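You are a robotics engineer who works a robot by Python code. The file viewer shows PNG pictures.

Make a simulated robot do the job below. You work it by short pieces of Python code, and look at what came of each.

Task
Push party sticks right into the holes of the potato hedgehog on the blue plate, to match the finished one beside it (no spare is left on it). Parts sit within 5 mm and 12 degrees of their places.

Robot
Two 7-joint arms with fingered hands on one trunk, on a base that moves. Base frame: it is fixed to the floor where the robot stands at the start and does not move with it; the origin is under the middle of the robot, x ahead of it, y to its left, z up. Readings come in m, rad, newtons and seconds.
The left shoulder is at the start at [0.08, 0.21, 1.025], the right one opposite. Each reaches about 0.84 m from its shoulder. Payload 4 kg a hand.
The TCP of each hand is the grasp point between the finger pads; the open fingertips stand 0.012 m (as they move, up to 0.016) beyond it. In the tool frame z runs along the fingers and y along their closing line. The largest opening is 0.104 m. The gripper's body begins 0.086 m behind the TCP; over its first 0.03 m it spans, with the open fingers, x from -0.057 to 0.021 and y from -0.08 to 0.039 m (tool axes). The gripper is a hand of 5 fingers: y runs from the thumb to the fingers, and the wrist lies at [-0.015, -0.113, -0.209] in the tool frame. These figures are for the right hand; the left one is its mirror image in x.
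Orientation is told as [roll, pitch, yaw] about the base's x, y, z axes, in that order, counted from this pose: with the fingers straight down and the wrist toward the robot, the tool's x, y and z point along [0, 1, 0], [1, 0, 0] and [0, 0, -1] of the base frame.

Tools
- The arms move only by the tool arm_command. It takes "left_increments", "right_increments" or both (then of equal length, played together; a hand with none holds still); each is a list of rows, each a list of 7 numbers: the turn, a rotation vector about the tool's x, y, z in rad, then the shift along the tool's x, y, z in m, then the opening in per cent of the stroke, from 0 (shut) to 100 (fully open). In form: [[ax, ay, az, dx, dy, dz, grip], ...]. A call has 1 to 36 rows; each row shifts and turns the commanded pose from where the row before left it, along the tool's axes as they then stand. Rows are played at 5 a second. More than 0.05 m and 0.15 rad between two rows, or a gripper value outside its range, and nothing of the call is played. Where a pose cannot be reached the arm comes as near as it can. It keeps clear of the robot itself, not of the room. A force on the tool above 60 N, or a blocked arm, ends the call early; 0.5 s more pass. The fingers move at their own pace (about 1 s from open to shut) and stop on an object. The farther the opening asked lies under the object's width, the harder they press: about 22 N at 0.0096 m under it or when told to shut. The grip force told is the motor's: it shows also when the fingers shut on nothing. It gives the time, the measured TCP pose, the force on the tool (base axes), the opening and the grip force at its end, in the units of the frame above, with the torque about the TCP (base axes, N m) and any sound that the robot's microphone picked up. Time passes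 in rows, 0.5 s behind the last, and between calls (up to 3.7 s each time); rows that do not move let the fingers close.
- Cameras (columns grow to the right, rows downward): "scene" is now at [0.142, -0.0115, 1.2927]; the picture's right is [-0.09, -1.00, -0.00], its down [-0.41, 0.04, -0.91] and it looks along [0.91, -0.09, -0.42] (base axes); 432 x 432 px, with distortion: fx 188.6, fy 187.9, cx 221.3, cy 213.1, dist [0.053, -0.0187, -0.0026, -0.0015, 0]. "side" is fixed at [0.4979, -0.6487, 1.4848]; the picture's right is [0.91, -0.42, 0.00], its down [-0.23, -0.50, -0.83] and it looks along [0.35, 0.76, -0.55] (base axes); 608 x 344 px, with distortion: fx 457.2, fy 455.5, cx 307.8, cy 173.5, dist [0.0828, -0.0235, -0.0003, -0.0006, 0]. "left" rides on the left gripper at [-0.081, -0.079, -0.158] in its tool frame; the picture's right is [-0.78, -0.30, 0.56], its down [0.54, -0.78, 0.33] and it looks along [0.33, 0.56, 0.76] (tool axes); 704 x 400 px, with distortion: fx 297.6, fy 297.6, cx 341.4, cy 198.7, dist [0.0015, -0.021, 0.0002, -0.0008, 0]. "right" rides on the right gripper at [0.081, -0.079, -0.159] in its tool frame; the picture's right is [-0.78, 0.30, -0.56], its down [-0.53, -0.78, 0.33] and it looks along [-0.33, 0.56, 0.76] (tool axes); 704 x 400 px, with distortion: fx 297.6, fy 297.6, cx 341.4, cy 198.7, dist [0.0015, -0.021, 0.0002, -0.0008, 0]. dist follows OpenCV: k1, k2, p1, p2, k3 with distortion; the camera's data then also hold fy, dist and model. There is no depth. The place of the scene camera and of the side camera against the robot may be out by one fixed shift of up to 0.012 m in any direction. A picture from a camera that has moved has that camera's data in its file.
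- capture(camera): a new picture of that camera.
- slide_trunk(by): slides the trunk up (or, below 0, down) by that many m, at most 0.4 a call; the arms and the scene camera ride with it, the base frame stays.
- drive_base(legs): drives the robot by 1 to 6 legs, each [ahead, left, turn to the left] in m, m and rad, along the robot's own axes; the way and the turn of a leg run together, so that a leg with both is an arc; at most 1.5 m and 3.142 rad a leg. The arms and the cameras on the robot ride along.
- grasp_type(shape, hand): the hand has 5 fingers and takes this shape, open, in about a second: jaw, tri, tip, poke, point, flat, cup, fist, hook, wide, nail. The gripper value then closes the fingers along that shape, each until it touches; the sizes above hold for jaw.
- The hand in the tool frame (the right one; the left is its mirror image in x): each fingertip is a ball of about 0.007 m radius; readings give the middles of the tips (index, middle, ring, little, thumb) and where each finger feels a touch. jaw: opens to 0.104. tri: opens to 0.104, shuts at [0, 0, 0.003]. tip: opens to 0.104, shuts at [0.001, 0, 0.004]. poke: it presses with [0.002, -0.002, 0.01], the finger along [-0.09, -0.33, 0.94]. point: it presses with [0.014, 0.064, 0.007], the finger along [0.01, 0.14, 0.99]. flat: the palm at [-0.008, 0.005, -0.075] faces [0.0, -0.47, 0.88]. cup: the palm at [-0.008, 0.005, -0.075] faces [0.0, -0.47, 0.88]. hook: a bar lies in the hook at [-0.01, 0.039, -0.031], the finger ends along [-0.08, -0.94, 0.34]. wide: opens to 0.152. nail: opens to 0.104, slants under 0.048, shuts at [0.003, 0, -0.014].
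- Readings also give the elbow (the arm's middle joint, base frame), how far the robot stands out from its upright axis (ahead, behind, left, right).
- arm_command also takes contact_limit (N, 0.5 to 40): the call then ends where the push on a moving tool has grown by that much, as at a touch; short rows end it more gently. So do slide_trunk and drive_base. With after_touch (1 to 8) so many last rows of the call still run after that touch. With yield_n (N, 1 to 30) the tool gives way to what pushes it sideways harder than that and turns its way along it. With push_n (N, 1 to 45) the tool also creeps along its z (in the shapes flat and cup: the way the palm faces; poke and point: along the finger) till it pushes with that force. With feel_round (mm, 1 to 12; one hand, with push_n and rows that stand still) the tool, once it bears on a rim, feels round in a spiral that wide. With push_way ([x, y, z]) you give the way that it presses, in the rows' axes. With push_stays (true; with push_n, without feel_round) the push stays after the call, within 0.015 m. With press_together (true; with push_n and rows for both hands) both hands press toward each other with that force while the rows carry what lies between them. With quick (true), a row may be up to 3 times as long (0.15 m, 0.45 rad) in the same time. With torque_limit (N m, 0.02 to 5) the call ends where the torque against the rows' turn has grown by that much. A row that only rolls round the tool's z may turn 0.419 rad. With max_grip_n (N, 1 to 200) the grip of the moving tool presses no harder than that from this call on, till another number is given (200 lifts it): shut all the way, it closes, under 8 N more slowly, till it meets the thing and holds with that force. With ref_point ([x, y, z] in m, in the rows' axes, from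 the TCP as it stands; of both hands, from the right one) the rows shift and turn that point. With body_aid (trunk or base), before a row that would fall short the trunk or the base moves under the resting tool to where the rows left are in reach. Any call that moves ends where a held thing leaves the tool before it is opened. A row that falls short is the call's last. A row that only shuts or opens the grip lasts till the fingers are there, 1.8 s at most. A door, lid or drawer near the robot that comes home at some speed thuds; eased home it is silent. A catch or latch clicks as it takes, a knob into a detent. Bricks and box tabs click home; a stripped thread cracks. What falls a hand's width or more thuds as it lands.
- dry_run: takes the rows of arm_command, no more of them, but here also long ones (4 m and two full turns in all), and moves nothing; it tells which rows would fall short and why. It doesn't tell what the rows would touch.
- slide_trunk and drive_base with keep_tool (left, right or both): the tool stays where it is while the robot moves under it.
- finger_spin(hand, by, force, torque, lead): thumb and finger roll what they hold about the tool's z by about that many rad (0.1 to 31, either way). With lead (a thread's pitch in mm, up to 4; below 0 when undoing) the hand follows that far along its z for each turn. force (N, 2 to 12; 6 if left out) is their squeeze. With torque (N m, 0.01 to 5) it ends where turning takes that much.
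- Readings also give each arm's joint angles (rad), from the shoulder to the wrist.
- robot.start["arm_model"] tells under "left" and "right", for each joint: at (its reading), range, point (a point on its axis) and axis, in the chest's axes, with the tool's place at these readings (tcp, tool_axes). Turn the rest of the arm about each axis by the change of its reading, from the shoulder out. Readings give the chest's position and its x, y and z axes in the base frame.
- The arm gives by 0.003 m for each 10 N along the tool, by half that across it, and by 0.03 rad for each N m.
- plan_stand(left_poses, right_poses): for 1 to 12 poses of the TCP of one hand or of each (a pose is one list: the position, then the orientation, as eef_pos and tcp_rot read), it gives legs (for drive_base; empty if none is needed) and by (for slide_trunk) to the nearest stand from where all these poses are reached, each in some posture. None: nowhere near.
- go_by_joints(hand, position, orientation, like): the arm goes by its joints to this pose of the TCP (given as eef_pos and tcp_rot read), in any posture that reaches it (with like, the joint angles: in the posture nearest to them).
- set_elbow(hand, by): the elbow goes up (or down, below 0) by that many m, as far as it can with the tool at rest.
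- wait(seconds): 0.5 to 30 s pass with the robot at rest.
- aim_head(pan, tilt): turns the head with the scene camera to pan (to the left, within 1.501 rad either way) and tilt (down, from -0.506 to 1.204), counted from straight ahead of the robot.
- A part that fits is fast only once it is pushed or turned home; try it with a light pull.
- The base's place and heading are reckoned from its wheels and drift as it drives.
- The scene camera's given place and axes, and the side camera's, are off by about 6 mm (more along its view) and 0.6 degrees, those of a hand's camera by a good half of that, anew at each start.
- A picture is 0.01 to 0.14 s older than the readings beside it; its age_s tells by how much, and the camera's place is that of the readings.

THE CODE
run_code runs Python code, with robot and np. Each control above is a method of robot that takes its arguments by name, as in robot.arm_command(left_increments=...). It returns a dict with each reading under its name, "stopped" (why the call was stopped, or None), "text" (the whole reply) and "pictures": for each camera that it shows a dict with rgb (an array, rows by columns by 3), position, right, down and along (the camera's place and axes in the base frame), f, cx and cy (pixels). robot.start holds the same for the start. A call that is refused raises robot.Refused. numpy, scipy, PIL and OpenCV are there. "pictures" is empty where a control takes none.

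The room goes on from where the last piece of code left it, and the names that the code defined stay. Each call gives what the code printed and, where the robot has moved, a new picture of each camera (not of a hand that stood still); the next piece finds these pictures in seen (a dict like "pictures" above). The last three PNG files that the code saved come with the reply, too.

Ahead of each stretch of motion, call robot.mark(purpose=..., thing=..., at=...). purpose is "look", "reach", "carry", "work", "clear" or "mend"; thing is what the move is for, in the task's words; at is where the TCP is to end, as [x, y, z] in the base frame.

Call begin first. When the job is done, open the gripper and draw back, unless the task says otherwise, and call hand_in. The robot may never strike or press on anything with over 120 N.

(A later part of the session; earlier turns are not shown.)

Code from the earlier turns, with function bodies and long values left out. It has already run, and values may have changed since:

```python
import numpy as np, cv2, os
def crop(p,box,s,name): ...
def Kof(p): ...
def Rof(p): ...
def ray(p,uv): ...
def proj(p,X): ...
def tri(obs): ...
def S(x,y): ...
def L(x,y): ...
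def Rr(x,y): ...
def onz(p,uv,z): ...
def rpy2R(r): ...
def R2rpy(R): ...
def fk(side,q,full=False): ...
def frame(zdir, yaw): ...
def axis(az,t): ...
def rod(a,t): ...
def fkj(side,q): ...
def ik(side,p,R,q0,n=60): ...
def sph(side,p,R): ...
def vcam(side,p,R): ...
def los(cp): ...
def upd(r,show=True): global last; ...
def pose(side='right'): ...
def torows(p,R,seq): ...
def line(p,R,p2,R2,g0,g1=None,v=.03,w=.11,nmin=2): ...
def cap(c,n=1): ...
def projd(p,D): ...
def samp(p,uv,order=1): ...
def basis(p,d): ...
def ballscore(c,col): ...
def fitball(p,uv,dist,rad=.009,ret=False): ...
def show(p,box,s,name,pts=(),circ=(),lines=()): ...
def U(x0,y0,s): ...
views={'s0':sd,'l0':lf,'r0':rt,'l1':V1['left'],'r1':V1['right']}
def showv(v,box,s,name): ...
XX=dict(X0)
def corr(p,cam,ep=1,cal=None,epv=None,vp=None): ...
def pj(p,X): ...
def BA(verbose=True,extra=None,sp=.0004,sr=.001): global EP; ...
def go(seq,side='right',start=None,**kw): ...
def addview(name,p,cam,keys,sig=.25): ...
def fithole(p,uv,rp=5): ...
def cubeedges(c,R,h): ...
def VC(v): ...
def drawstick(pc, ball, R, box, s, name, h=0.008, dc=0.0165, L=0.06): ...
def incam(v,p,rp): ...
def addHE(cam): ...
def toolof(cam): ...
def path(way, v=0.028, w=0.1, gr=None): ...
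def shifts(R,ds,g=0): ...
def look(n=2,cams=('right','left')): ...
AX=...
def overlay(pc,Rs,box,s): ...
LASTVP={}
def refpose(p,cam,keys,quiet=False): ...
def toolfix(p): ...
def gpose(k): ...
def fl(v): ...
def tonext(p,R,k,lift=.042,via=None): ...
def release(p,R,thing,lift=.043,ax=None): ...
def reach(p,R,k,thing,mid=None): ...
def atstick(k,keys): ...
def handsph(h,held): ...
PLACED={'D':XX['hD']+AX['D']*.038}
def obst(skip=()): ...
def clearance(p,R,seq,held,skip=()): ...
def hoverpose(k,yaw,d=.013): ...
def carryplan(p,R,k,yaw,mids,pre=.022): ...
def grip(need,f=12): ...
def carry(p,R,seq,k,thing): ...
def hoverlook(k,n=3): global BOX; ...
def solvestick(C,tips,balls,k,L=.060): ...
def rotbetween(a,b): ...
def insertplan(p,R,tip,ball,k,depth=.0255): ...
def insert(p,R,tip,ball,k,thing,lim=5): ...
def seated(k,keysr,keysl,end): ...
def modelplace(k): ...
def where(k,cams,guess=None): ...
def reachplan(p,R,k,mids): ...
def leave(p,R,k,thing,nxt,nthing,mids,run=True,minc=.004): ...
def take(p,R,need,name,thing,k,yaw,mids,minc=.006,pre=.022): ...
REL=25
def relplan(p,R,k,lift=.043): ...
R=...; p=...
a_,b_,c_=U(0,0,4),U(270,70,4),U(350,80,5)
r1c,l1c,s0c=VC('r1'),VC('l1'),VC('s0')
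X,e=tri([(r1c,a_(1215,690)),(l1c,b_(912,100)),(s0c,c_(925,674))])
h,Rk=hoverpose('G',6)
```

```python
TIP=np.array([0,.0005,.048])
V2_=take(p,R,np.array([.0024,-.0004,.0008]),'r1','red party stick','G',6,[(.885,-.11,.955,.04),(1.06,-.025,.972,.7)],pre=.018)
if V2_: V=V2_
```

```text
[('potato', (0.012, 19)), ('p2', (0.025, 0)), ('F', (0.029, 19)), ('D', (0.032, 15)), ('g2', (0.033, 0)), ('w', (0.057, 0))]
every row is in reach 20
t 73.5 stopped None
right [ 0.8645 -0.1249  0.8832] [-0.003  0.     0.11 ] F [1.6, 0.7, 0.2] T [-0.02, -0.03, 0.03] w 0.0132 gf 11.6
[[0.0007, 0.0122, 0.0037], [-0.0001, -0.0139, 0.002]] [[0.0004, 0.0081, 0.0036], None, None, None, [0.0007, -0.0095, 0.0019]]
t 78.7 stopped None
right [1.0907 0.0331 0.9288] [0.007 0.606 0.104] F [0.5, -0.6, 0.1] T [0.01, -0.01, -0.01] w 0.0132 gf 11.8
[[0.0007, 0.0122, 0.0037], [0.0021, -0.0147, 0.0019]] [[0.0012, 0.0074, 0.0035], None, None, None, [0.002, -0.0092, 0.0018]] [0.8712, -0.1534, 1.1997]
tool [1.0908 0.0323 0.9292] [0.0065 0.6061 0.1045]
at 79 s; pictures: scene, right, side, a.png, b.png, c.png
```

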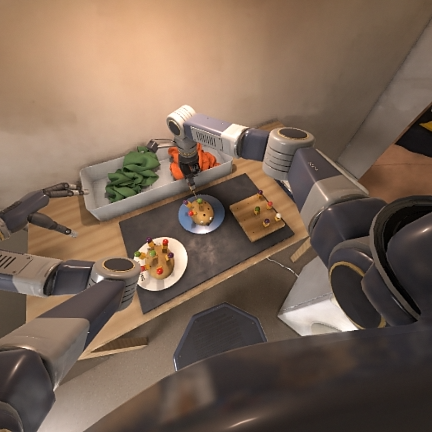

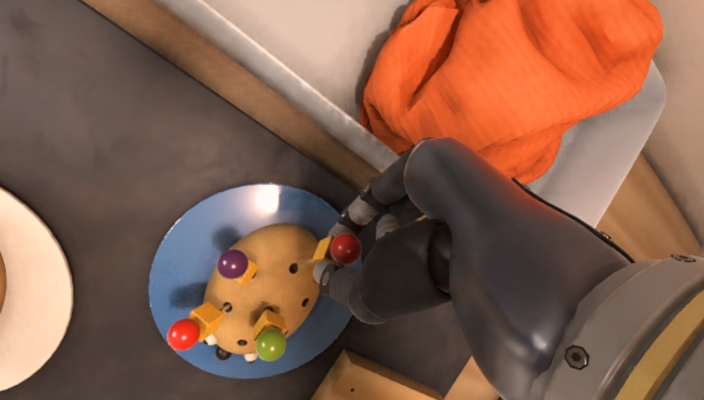

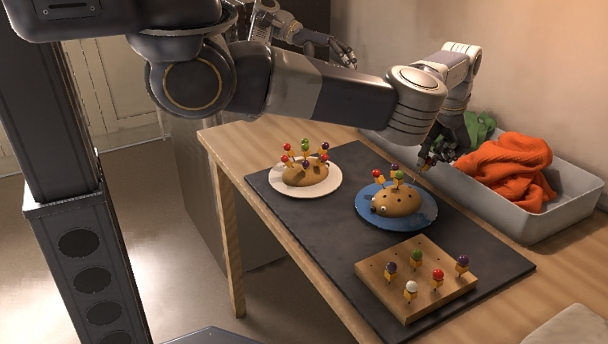

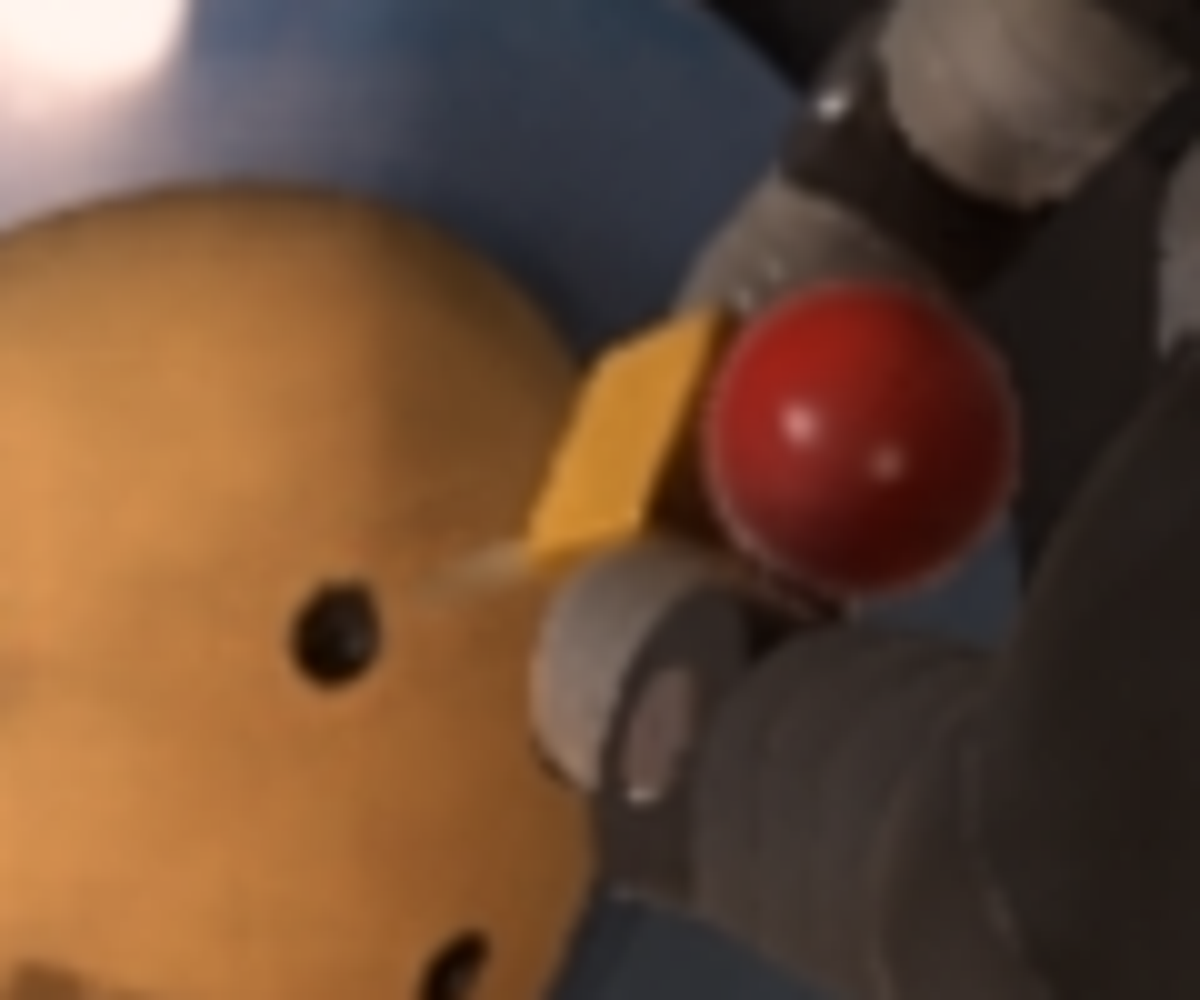

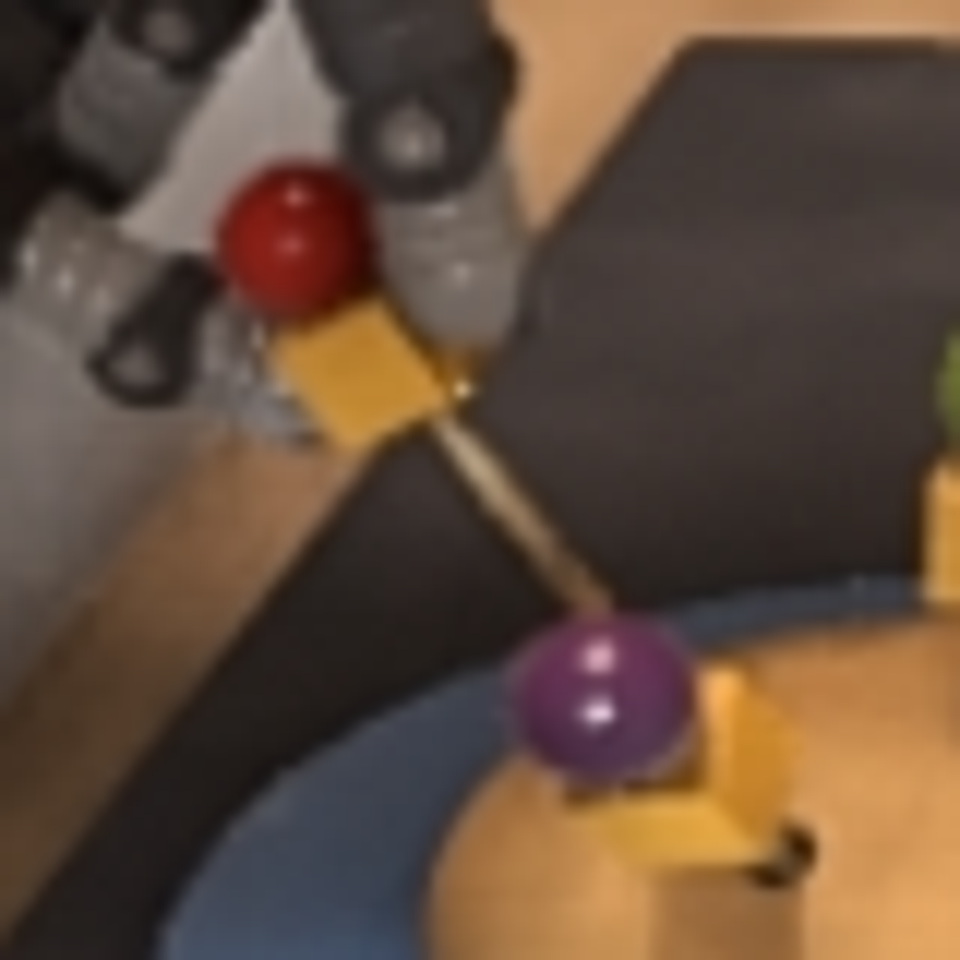

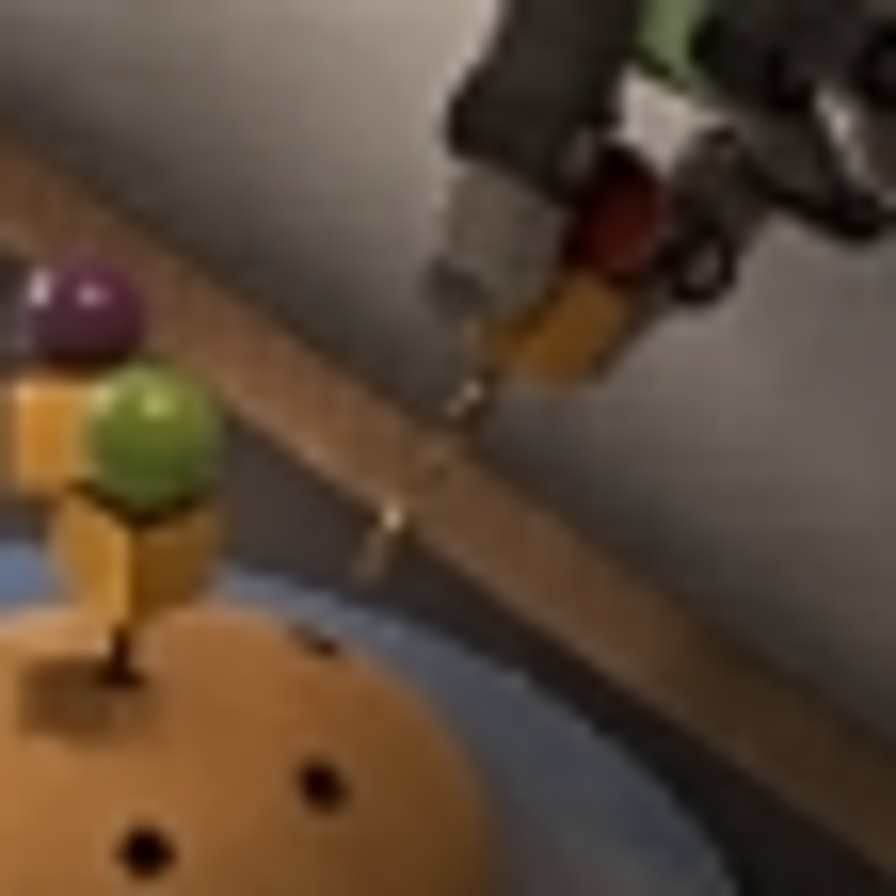

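```python
C={'right':refpose(V['right'],'right',['hG','hC','hA','fD','fE']),'left':refpose(V['left'],'left',['hA','mG1','mG2','mR3','fD','fE']),'side':corr(V['side'],'side')}
PLACED['F']=XX['fF']=where('F',list(C.values()),XX['hF']+AX['F']*.04+[.001,.002,-.002])
tip,ball=solvestick(C,{'right':(410,595),'left':(613,620),'side':(360,582)},{'right':(862,437),'left':(297,240),'side':(615,213)},'G')
```

```text
right pose fix [-1.3  0.4 -0.3  0.3 -0.5 -1.2] {'hG': 0.1, 'hC': 0.2, 'hA': 0.4, 'fD': 1.0, 'fE': 0.9}
left pose fix [ 0.7 -0.4 -0.1  0.1 -1.4  0.4] {'hA': 0.1, 'mG1': 0.1, 'mG2': 0.1, 'mR3': 0.0, 'fD': 0.7, 'fE': 0.2}
F fruit [1.0431 0.0741 0.9103] [0.6, 0.9, 0.8] vs model mm [ 0.7  1.1 -1. ] out 0.0401 angle 2.1
res [ 0.3  1.3 -1.2  1.4  0.6 -1.   0.8  0.2 -0.6  0.4 -2.4  0.2  0.2  0.7]
tip in tool [ 0.0004 -0.0002  0.0493] fruit in tool [ 0.0014  0.0004 -0.0108] L 0.0601
along 0.0123 lateral (tool) [-0.      0.0006  0.    ] angle to hole axis 1.0
at 79 s; pictures: none, as the robot has not moved
```

```python
p,R=toolfix(V['right'])
end=insert(p,R,tip,ball,'G','red party stick')
V,p,R=seated('G',['hA','fD','fE','fF'],['hA','mG1','mG2','mR3'],end)
rc=corr(V['right'],'right',vp=LASTVP['right']);lc=corr(V['left'],'left',vp=LASTVP['left'])
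bG=where('G',[rc,lc])
```

```text
[('potato', (-0.031, 11)), ('D', (0.016, 11)), ('F', (0.02, 11)), ('E', (0.049, 11))]
t 81.7 stopped stopped in row 12 (right hand): the force on the tool changed by as much as was asked; the commanded pose now lies on the row's line, as far along as the tool got
right [1.0708 0.0312 0.9016] [0.026 0.604 0.107] F [0.5, 0.4, 2.1] T [-0.01, 0.01, 0.03] w 0.0133 gf 12.1
right pose fix [ 0.3 -0.7  0.5  0.1 -1.7 -1.8] {'hA': 0.2, 'fD': 1.0, 'fE': 1.3, 'fF': 0.9}
left pose fix [ 0.7 -0.7 -0.4  0.1 -1.   0.5] {'hA': 0.0, 'mG1': 0.1, 'mG2': 0.1, 'mR3': 0.1}
tool - planned end (tool axes) [ 0.0008  0.0003 -0.0016]
G fruit [1.0782 0.0324 0.9104] [0.1, 0.1] vs model mm [ 0.6  0.9 -1.2] out 0.039 angle 1.9
at 82 s; pictures: scene, right, side, a.png
```

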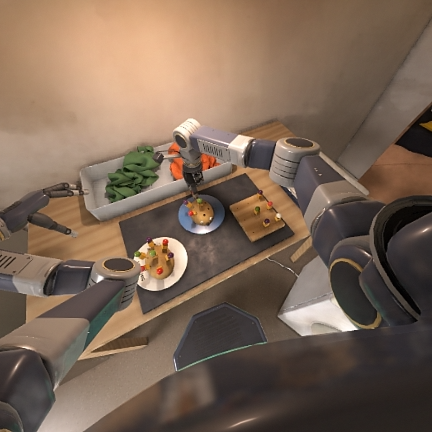

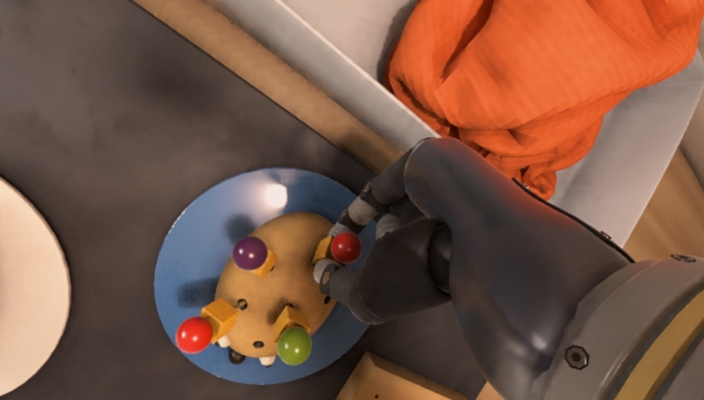

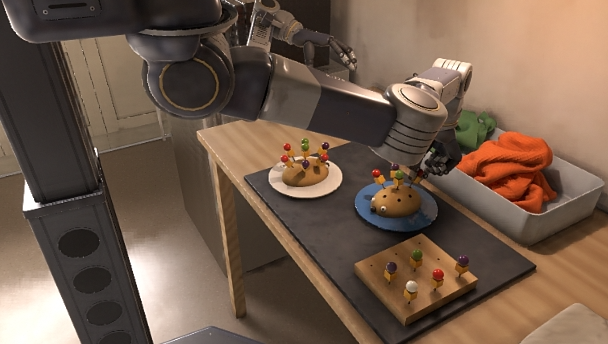

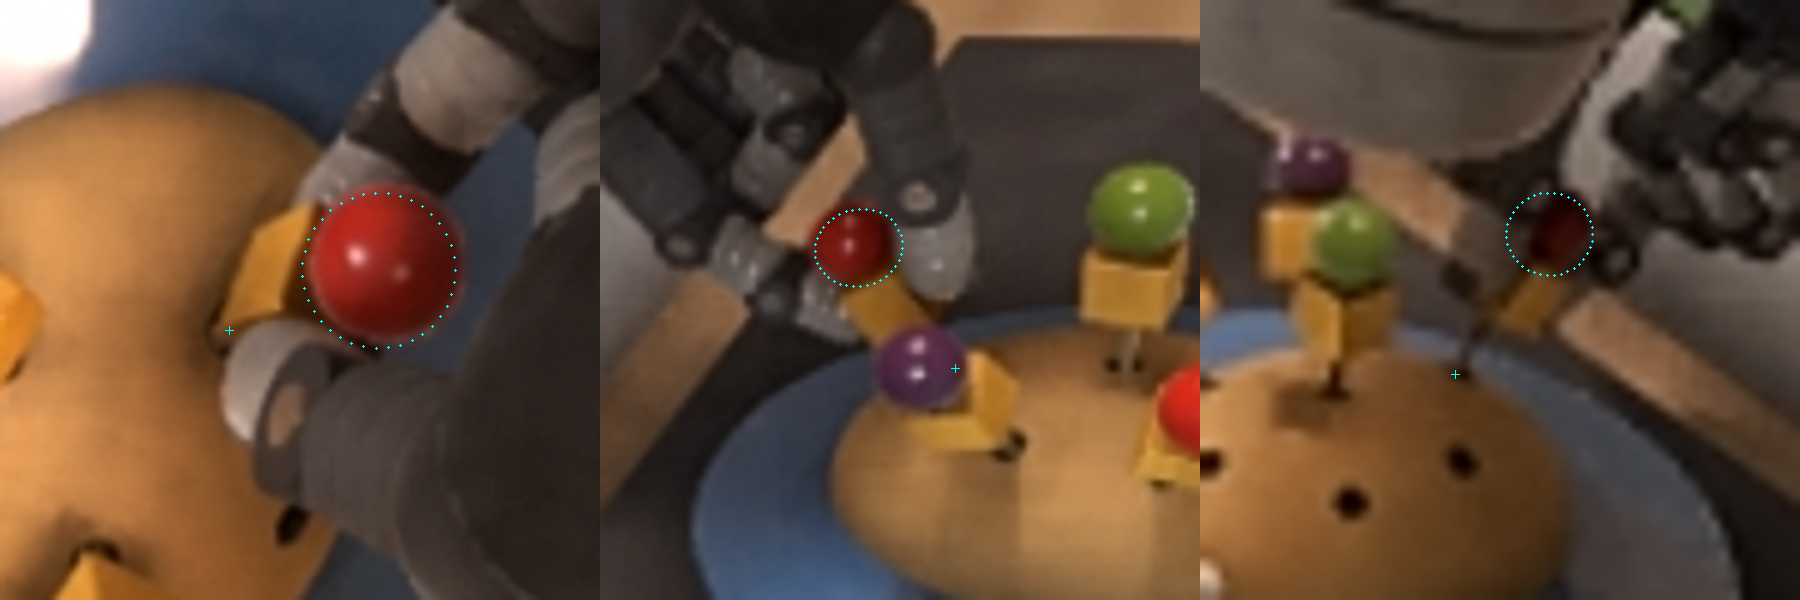

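```python
PLACED['G']=XX['fG']=bG
if leave(p,R,'G','red party stick','r3','red party stick',[(1.075,-.02,.962,.3),(.952,-.2,.953,.97)],minc=.003):
    V,p,R,need=atstick('r3',['hA','hB','hC','g2','p2','w'])
```

```text
[('D', (0.011, 0)), ('potato', (0.017, 0)), ('F', (0.021, 0))] [('w', (0.003, 17)), ('p3', (0.013, 17)), ('G', (0.017, 0)), ('g2', (0.038, 17))]
t 84.0 stopped None
right [1.0954 0.0337 0.9373] [0.027 0.601 0.107] F [-1.1, -0.4, 0.4] T [0.0, 0.02, -0.03] w 0.0262 gf 0.1
t 88.7 stopped None
right [ 0.9351 -0.2265  0.8827] [-0.003  0.005  0.106] F [0.2, 0.0, 0.2] T [0.0, -0.02, 0.01] w 0.0283 gf 0.2
[0.5403, -0.35, 1.128]
right pose fix [-0.6 -0.7 -2.8  0.2  0.5  0.2] {'g2': 0.2, 'p2': 0.6, 'w': 0.5}
fruit [ 0.935  -0.2241  0.8946] [ 0.9351 -0.2247  0.8946] px [-0.7 -0.4] in tool [ 0.0026  0.0016 -0.0132] need [ 0.0026  0.0001 -0.001 ]
at 89 s; pictures: scene, right, side, a.png
```

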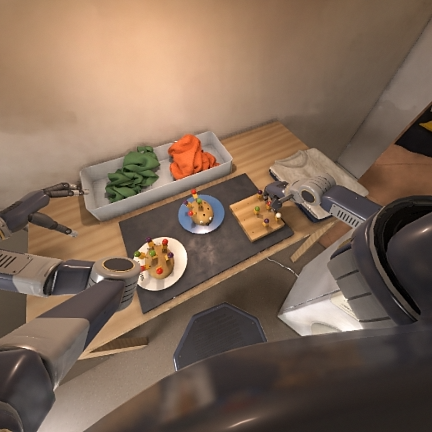

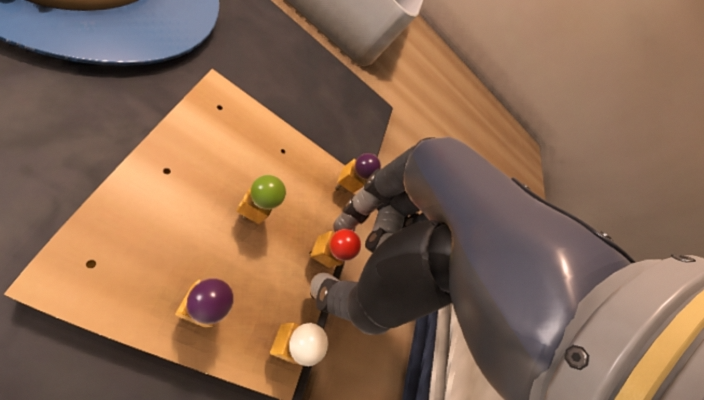

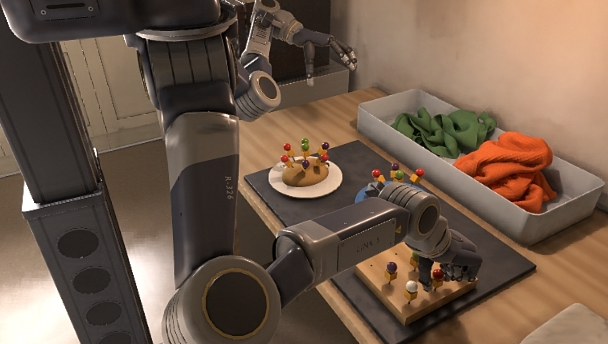

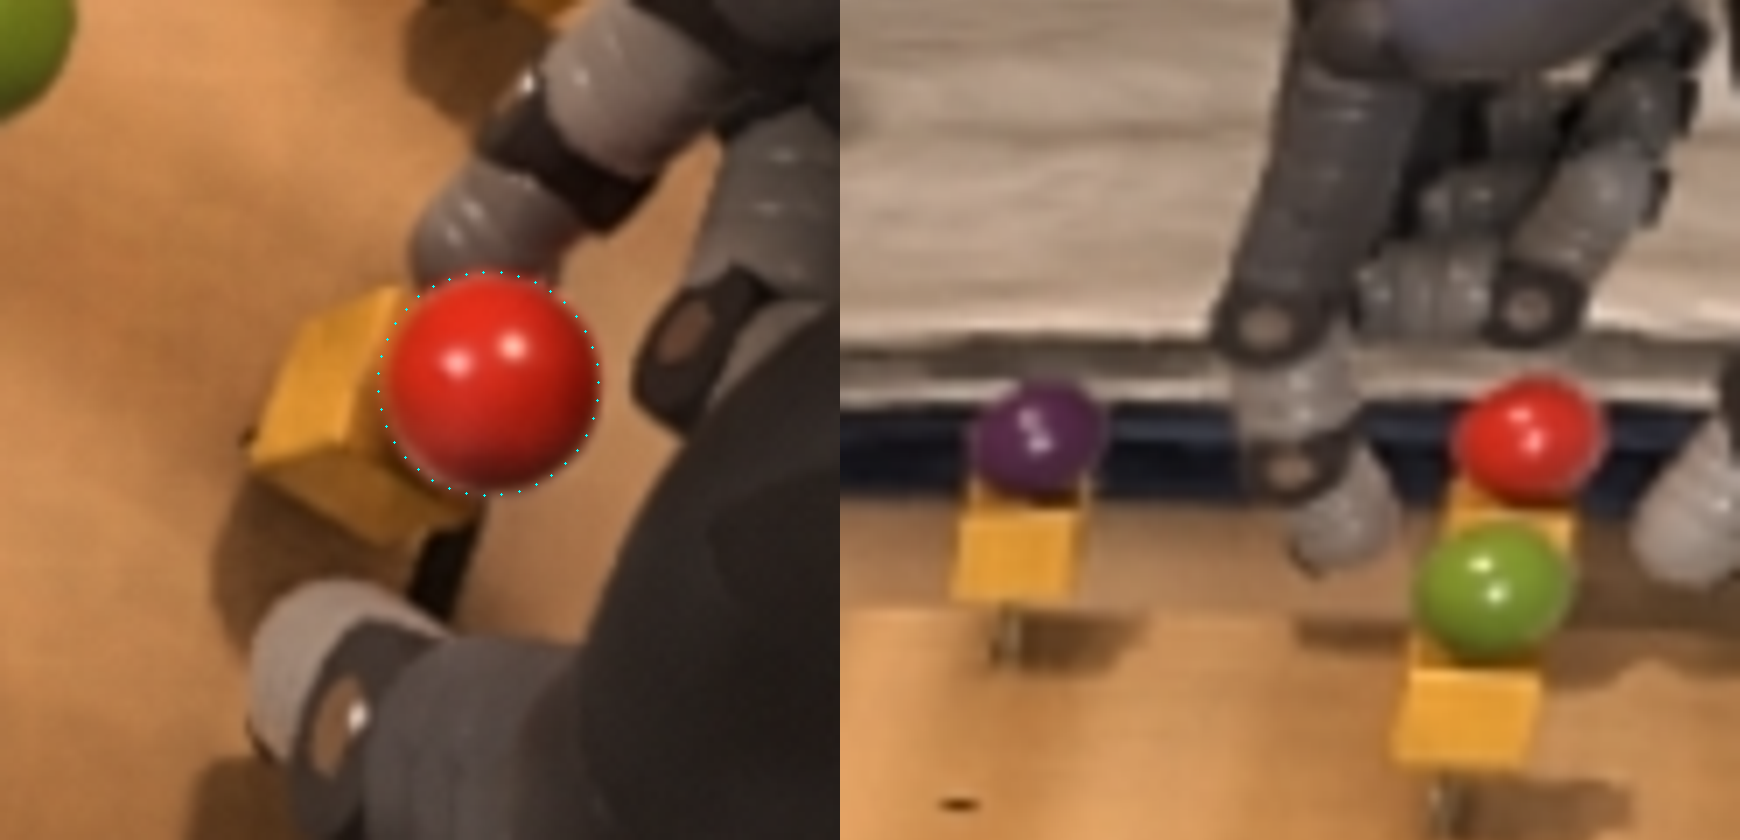

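```python
V2_=take(p,R,np.array([.0024,.0005,-.0003]),'r3','red party stick','C',6,[(.95,-.21,.962,.03),(1.04,-.1,.962,.65)],pre=.02)
if V2_: V=V2_
```

```text
[('w', (0.013, 0)), ('potato', (0.013, 16)), ('p3', (0.021, 0)), ('D', (0.029, 16)), ('g2', (0.031, 6)), ('G', (0.031, 16))]
every row is in reach 17
t 90.4 stopped None
right [ 0.9343 -0.2218  0.8823] [-0.003  0.005  0.106] F [1.4, 0.1, 0.9] T [0.0, -0.03, 0.01] w 0.0116 gf 12.2
[[0.001, 0.0127, 0.0042], [-0.0002, -0.0139, 0.003]] [[0.0015, 0.0077, 0.0043], None, None, None, [0.0001, -0.0093, 0.002]]
t 94.1 stopped None
right [ 1.0568 -0.0238  0.9313] [0.527 0.279 0.183] F [0.1, 0.2, 0.8] T [0.03, 0.04, 0.02] w 0.0104 gf 11.6
[[0.001, 0.0127, 0.0042], [-0.0002, -0.0139, 0.003]] [[0.001, 0.0065, 0.0041], None, None, None, [-0.0001, -0.0089, 0.0032]] [0.7497, -0.2977, 1.1281]
tool [ 1.0548 -0.0238  0.9322] [0.5273 0.2777 0.1828]
at 94 s; pictures: scene, right, side, a.png, b.png, c.png
```

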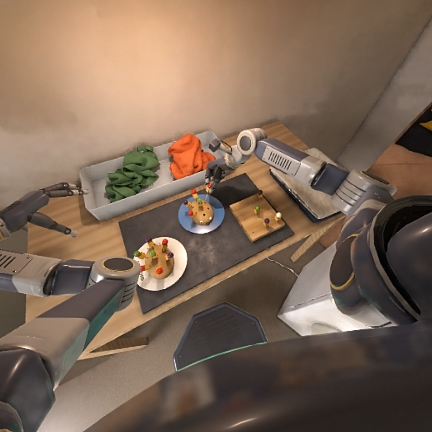

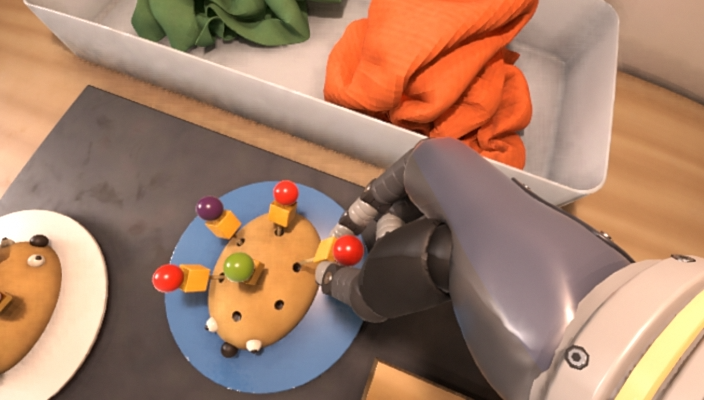

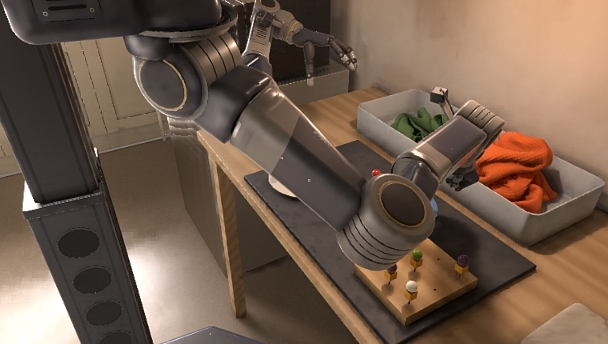

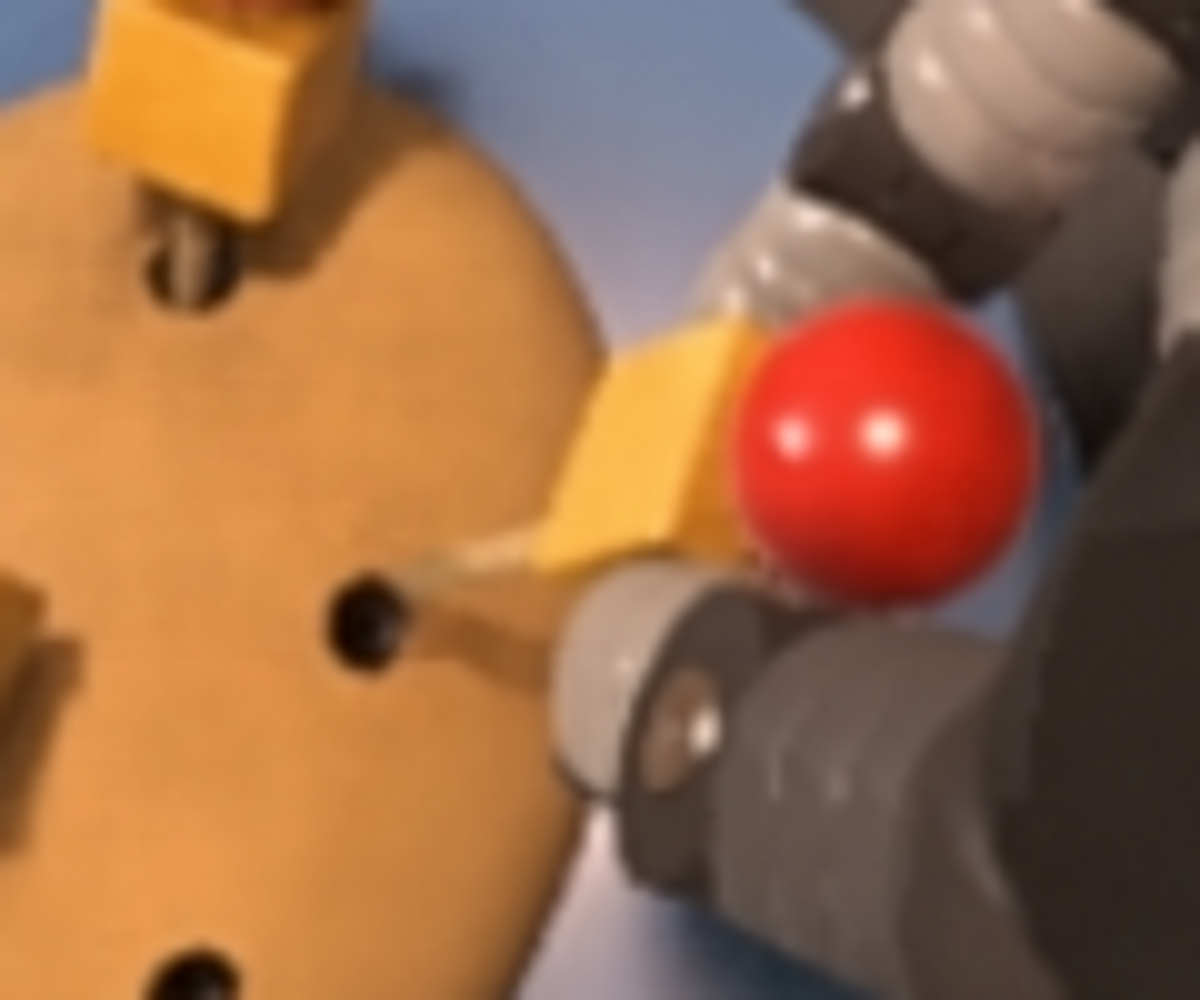

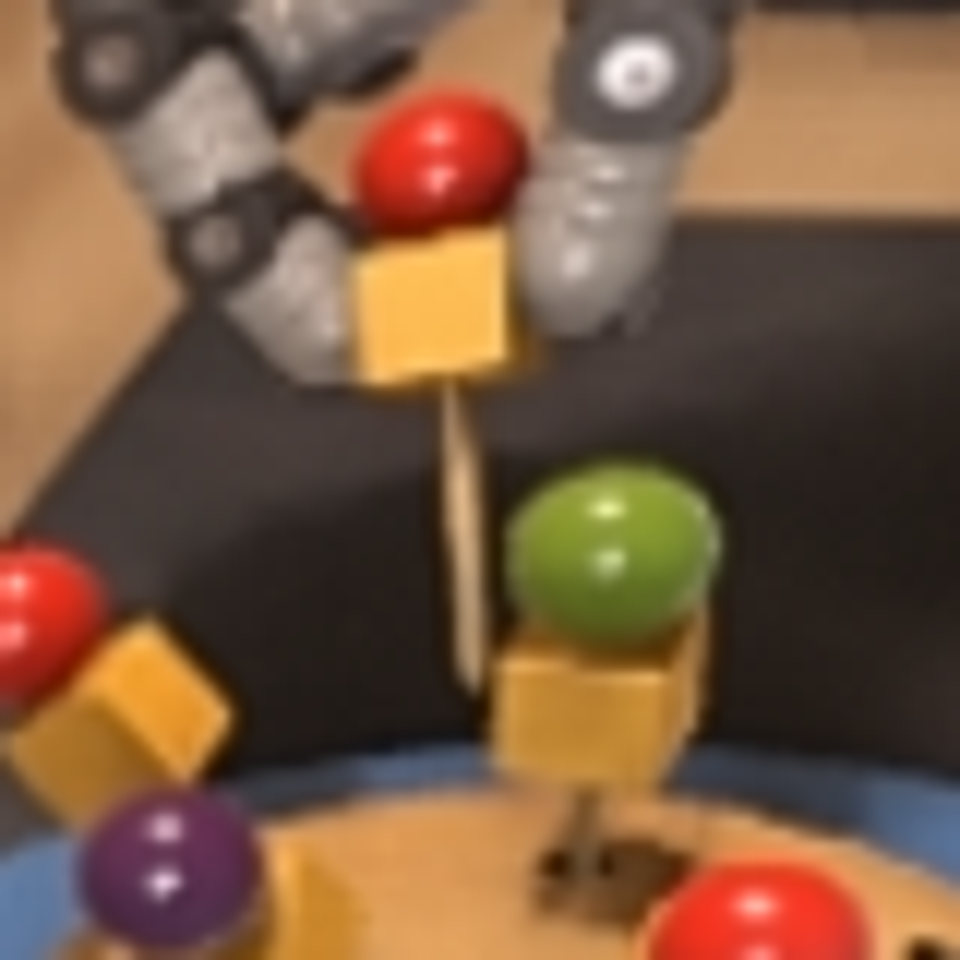

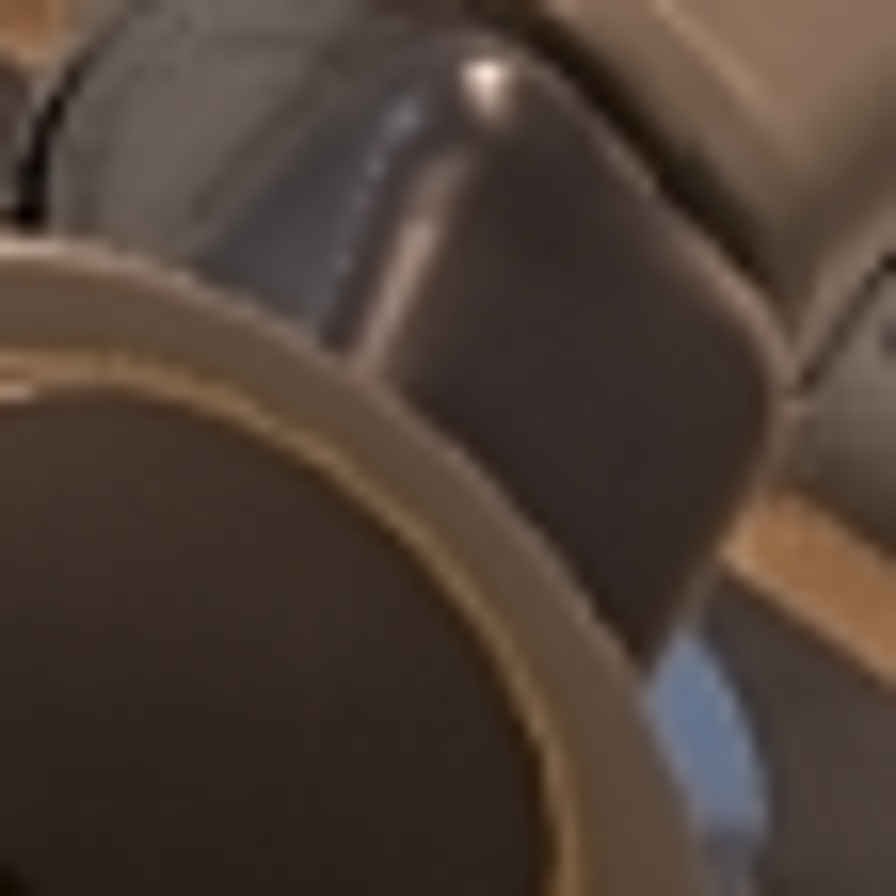

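```python
C={'right':refpose(V['right'],'right',['hA','hB','hC']),'left':refpose(V['left'],'left',['hA','mG1','mG2','mR3','mR1'])}
for k in 'DEFG': PLACED[k]=XX['f'+k]=where(k,list(C.values()),PLACED[k])
tip,ball=solvestick(C,{'right':(393,586),'left':(475,700)},{'right':(885,455),'left':(440,168)},'C')
```

```text
right pose fix [ 0.6  0.3 -1.9  0.1 -0.8 -0. ] {'hA': 0.1, 'hB': 0.1, 'hC': 0.3}
left pose fix [ 0.5 -0.9  0.3 -1.3 -0.4  0.9] {'hA': 0.1, 'mG1': 0.1, 'mG2': 0.0, 'mR3': 0.1, 'mR1': 0.1}
D fruit [1.0194 0.0268 0.925 ] [0.5, 0.5] vs model mm [-1.1  1.1 -1.4] out 0.0389 angle 1.7
E fruit [0.9891 0.0696 0.9103] [0.2, 0.2] vs model mm [-1.5  1.3 -1.7] out 0.0404 angle 2.7
F fruit [1.0421 0.0744 0.9093] [0.6, 0.6] vs model mm [-0.3  1.4 -2. ] out 0.0392 angle 3.1
G fruit [1.0793 0.0317 0.9111] [0.0, 0.0] vs model mm [ 1.7  0.3 -0.5] out 0.0402 angle 2.1
res [ 0.3 -0.9  0.9 -2.5 -0.3  0.1  0.2  2.3  2.5  0.4]
tip in tool [0.001  0.0027 0.0498] fruit in tool [-0.0018  0.001  -0.0114] L 0.0612
along 0.0126 lateral (tool) [ 0.004  -0.0006  0.    ] angle to hole axis 2.9
at 94 s; pictures: none, as the robot has not moved
```

```python
p,R=toolfix(V['right'])
end=insert(p,R,tip,ball,'C','red party stick')
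V,p,R=seated('C',['hA','hB','fD','fE','fF','fG'],['hA','mG1','mG2','mR3'],end)
rc=corr(V['right'],'right',vp=LASTVP['right']);lc=corr(V['left'],'left',vp=LASTVP['left'])
```

```text
[('potato', (-0.026, 11)), ('G', (0.017, 11)), ('D', (0.018, 11)), ('F', (0.048, 11))]
t 97.3 stopped stopped in row 12 (right hand): the force on the tool changed by as much as was asked; the commanded pose now lies on the row's line, as far along as the tool got
right [ 1.0471 -0.0098  0.9004] [0.487 0.291 0.197] F [-0.6, -1.3, 1.1] T [-0.02, 0.0, 0.01] w 0.0103 gf 12.0
right pose fix [-0.1  1.4 -2.9  0.2 -0.2  0.1] {'hA': 0.1, 'hB': 0.2, 'fD': 0.2, 'fE': 0.6, 'fF': 0.8, 'fG': 0.7}
left pose fix [ 0.7 -0.8  0.4 -0.8 -0.4  0.6] {'hA': 0.0, 'mG1': 0.1, 'mG2': 0.1, 'mR3': 0.1}
tool - planned end (tool axes) [0.0003 0.0009 0.0004]
at 97 s; pictures: scene, right, side, a.png
```

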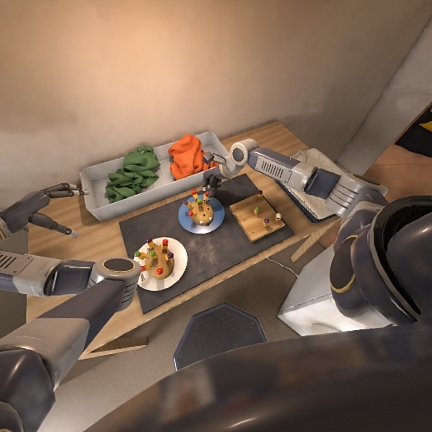

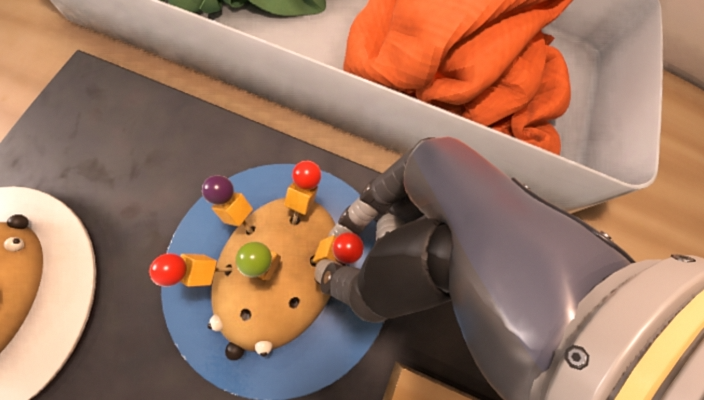

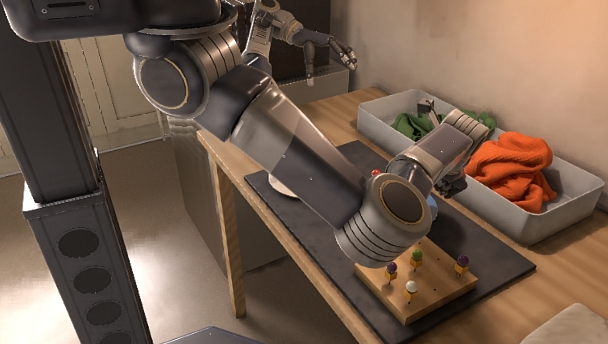

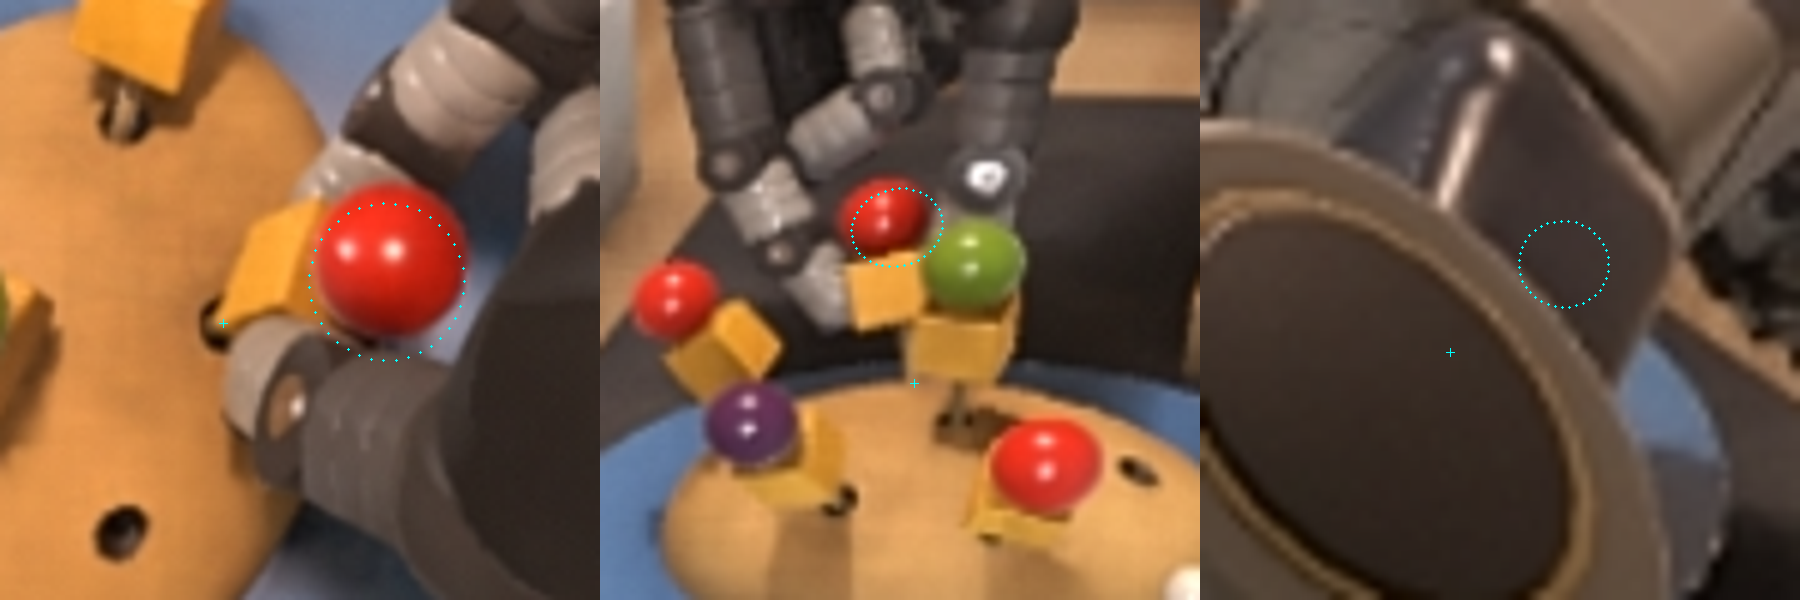

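```python
bC=where('C',[rc,lc],XX['hC']+AX['C']*.039+[.002,0,0])
PLACED['C']=XX['fC']=bC
if np.linalg.norm(bC-modelplace('C'))<.0045 and leave(p,R,'C','red party stick','g2','green party stick',[(1.04,-.06,.957,.3),(.95,-.15,.95,.97)],minc=.003):
    V,p,R,need=atstick('g2',['hA','hB','p2','w'])
```

```text
C fruit [ 1.0524 -0.0142  0.9123] [0.1, 0.1] vs model mm [2.4 1.5 1.2] out 0.0408 angle 3.5
[('G', (0.015, 0)), ('potato', (0.015, 0)), ('D', (0.018, 0))] [('p2', (0.005, 12)), ('C', (0.015, 0)), ('p3', (0.031, 12)), ('w', (0.039, 12))]
t 99.6 stopped None
right [ 1.0616 -0.0276  0.9349] [0.487 0.291 0.197] F [0.1, 0.1, 0.6] T [0.02, 0.01, 0.01] w 0.0275 gf 0.1
t 102.6 stopped None
right [ 0.9318 -0.1712  0.8825] [ 0.003 -0.001  0.107] F [-0.3, -0.5, -0.3] T [0.0, 0.01, 0.04] w 0.0291 gf 0.2
[0.5619, -0.3525, 1.1309]
right pose fix [-0.1 -1.4 -0.8  0.3  0.2 -0.7] {'p2': 0.7, 'w': 0.8}
fruit [ 0.9313 -0.1698  0.8946] [ 0.9313 -0.1696  0.8946] px [0.3 0.2] in tool [ 0.0018  0.001  -0.0128] need [ 0.0018 -0.0005 -0.0006]
at 103 s; pictures: scene, right, side, a.png
```

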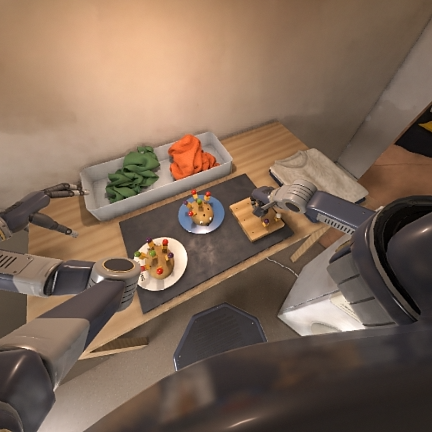

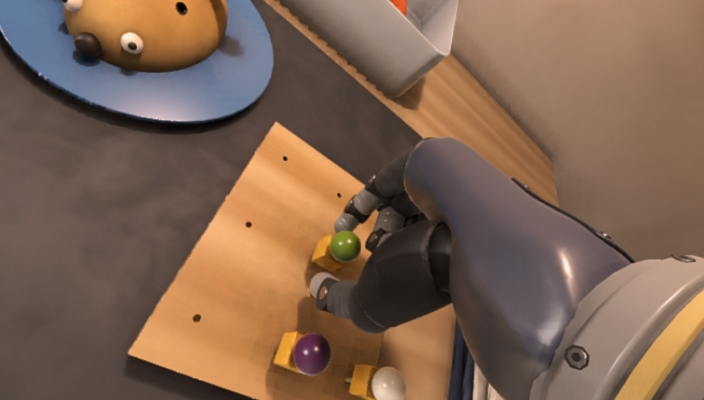

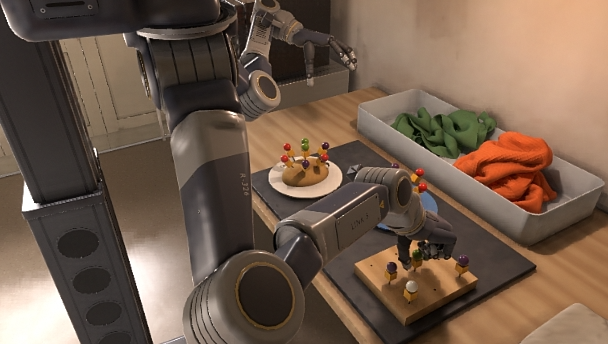

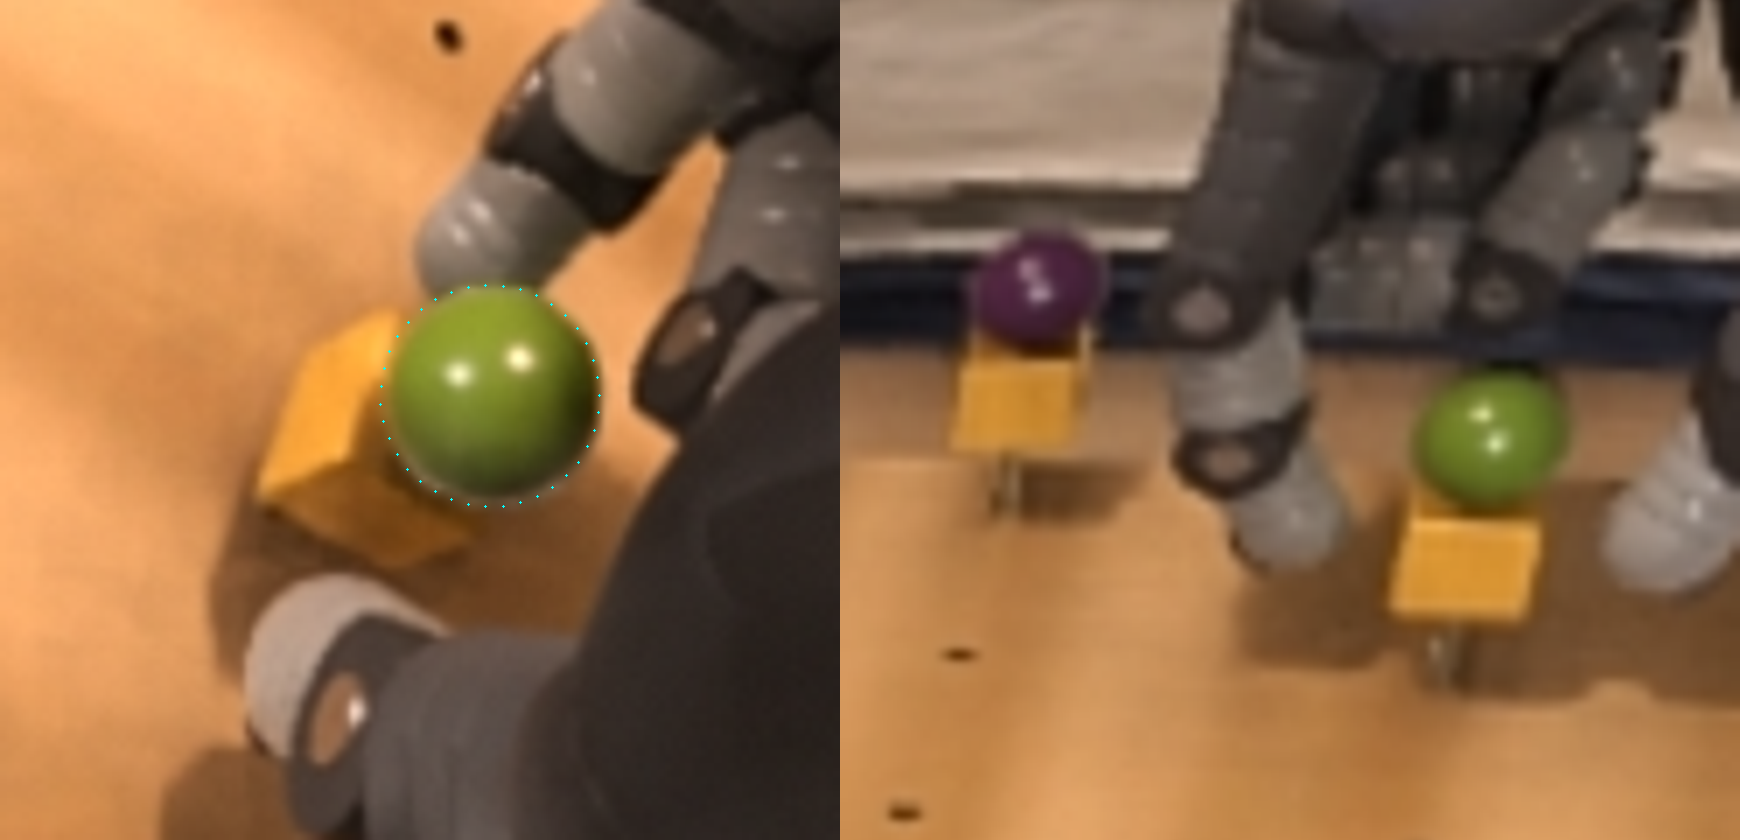

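```python
PLACED['C']=XX['fC']=XX['hC']+AX['C']*.04+[.001,-.001,-.0015]
V2_=take(p,R,np.array([.0014,-.0002,-.0002]),'g2','green party stick','B',6,[(.945,-.145,.948,.1)],pre=.018)
if V2_: V=V2_
```

```text
[('potato', (0.013, 13)), ('p2', (0.015, 0)), ('D', (0.028, 13)), ('C', (0.028, 13)), ('p3', (0.032, 0)), ('w', (0.043, 0))]
every row is in reach 14
t 104.0 stopped None
right [ 0.9305 -0.17    0.8833] [ 0.003 -0.001  0.105] F [-0.3, -0.2, -0.2] T [-0.01, 0.0, -0.01] w 0.0153 gf 12.0
[[0.001, 0.0126, 0.0046], [-0.0001, -0.0137, 0.0019]] [[0.0008, 0.008, 0.0041], None, None, None, [-0.0009, -0.008, 0.0016]]
t 107.4 stopped None
right [ 0.9932 -0.0291  0.9283] [ 0.516 -0.29   0.029] F [0.3, -0.9, 0.2] T [-0.02, -0.01, 0.01] w 0.0138 gf 12.1
[[0.0021, 0.0125, 0.0037], [-0.0001, -0.0137, 0.0019]] [[0.002, 0.0075, 0.0031], None, None, None, [0.0013, -0.0074, 0.0034]] [0.5771, -0.3009, 1.0656]
tool [ 0.9922 -0.0302  0.9271] [ 0.5159 -0.2896  0.0277]
at 107 s; pictures: scene, right, side, a.png, b.png, c.png
```

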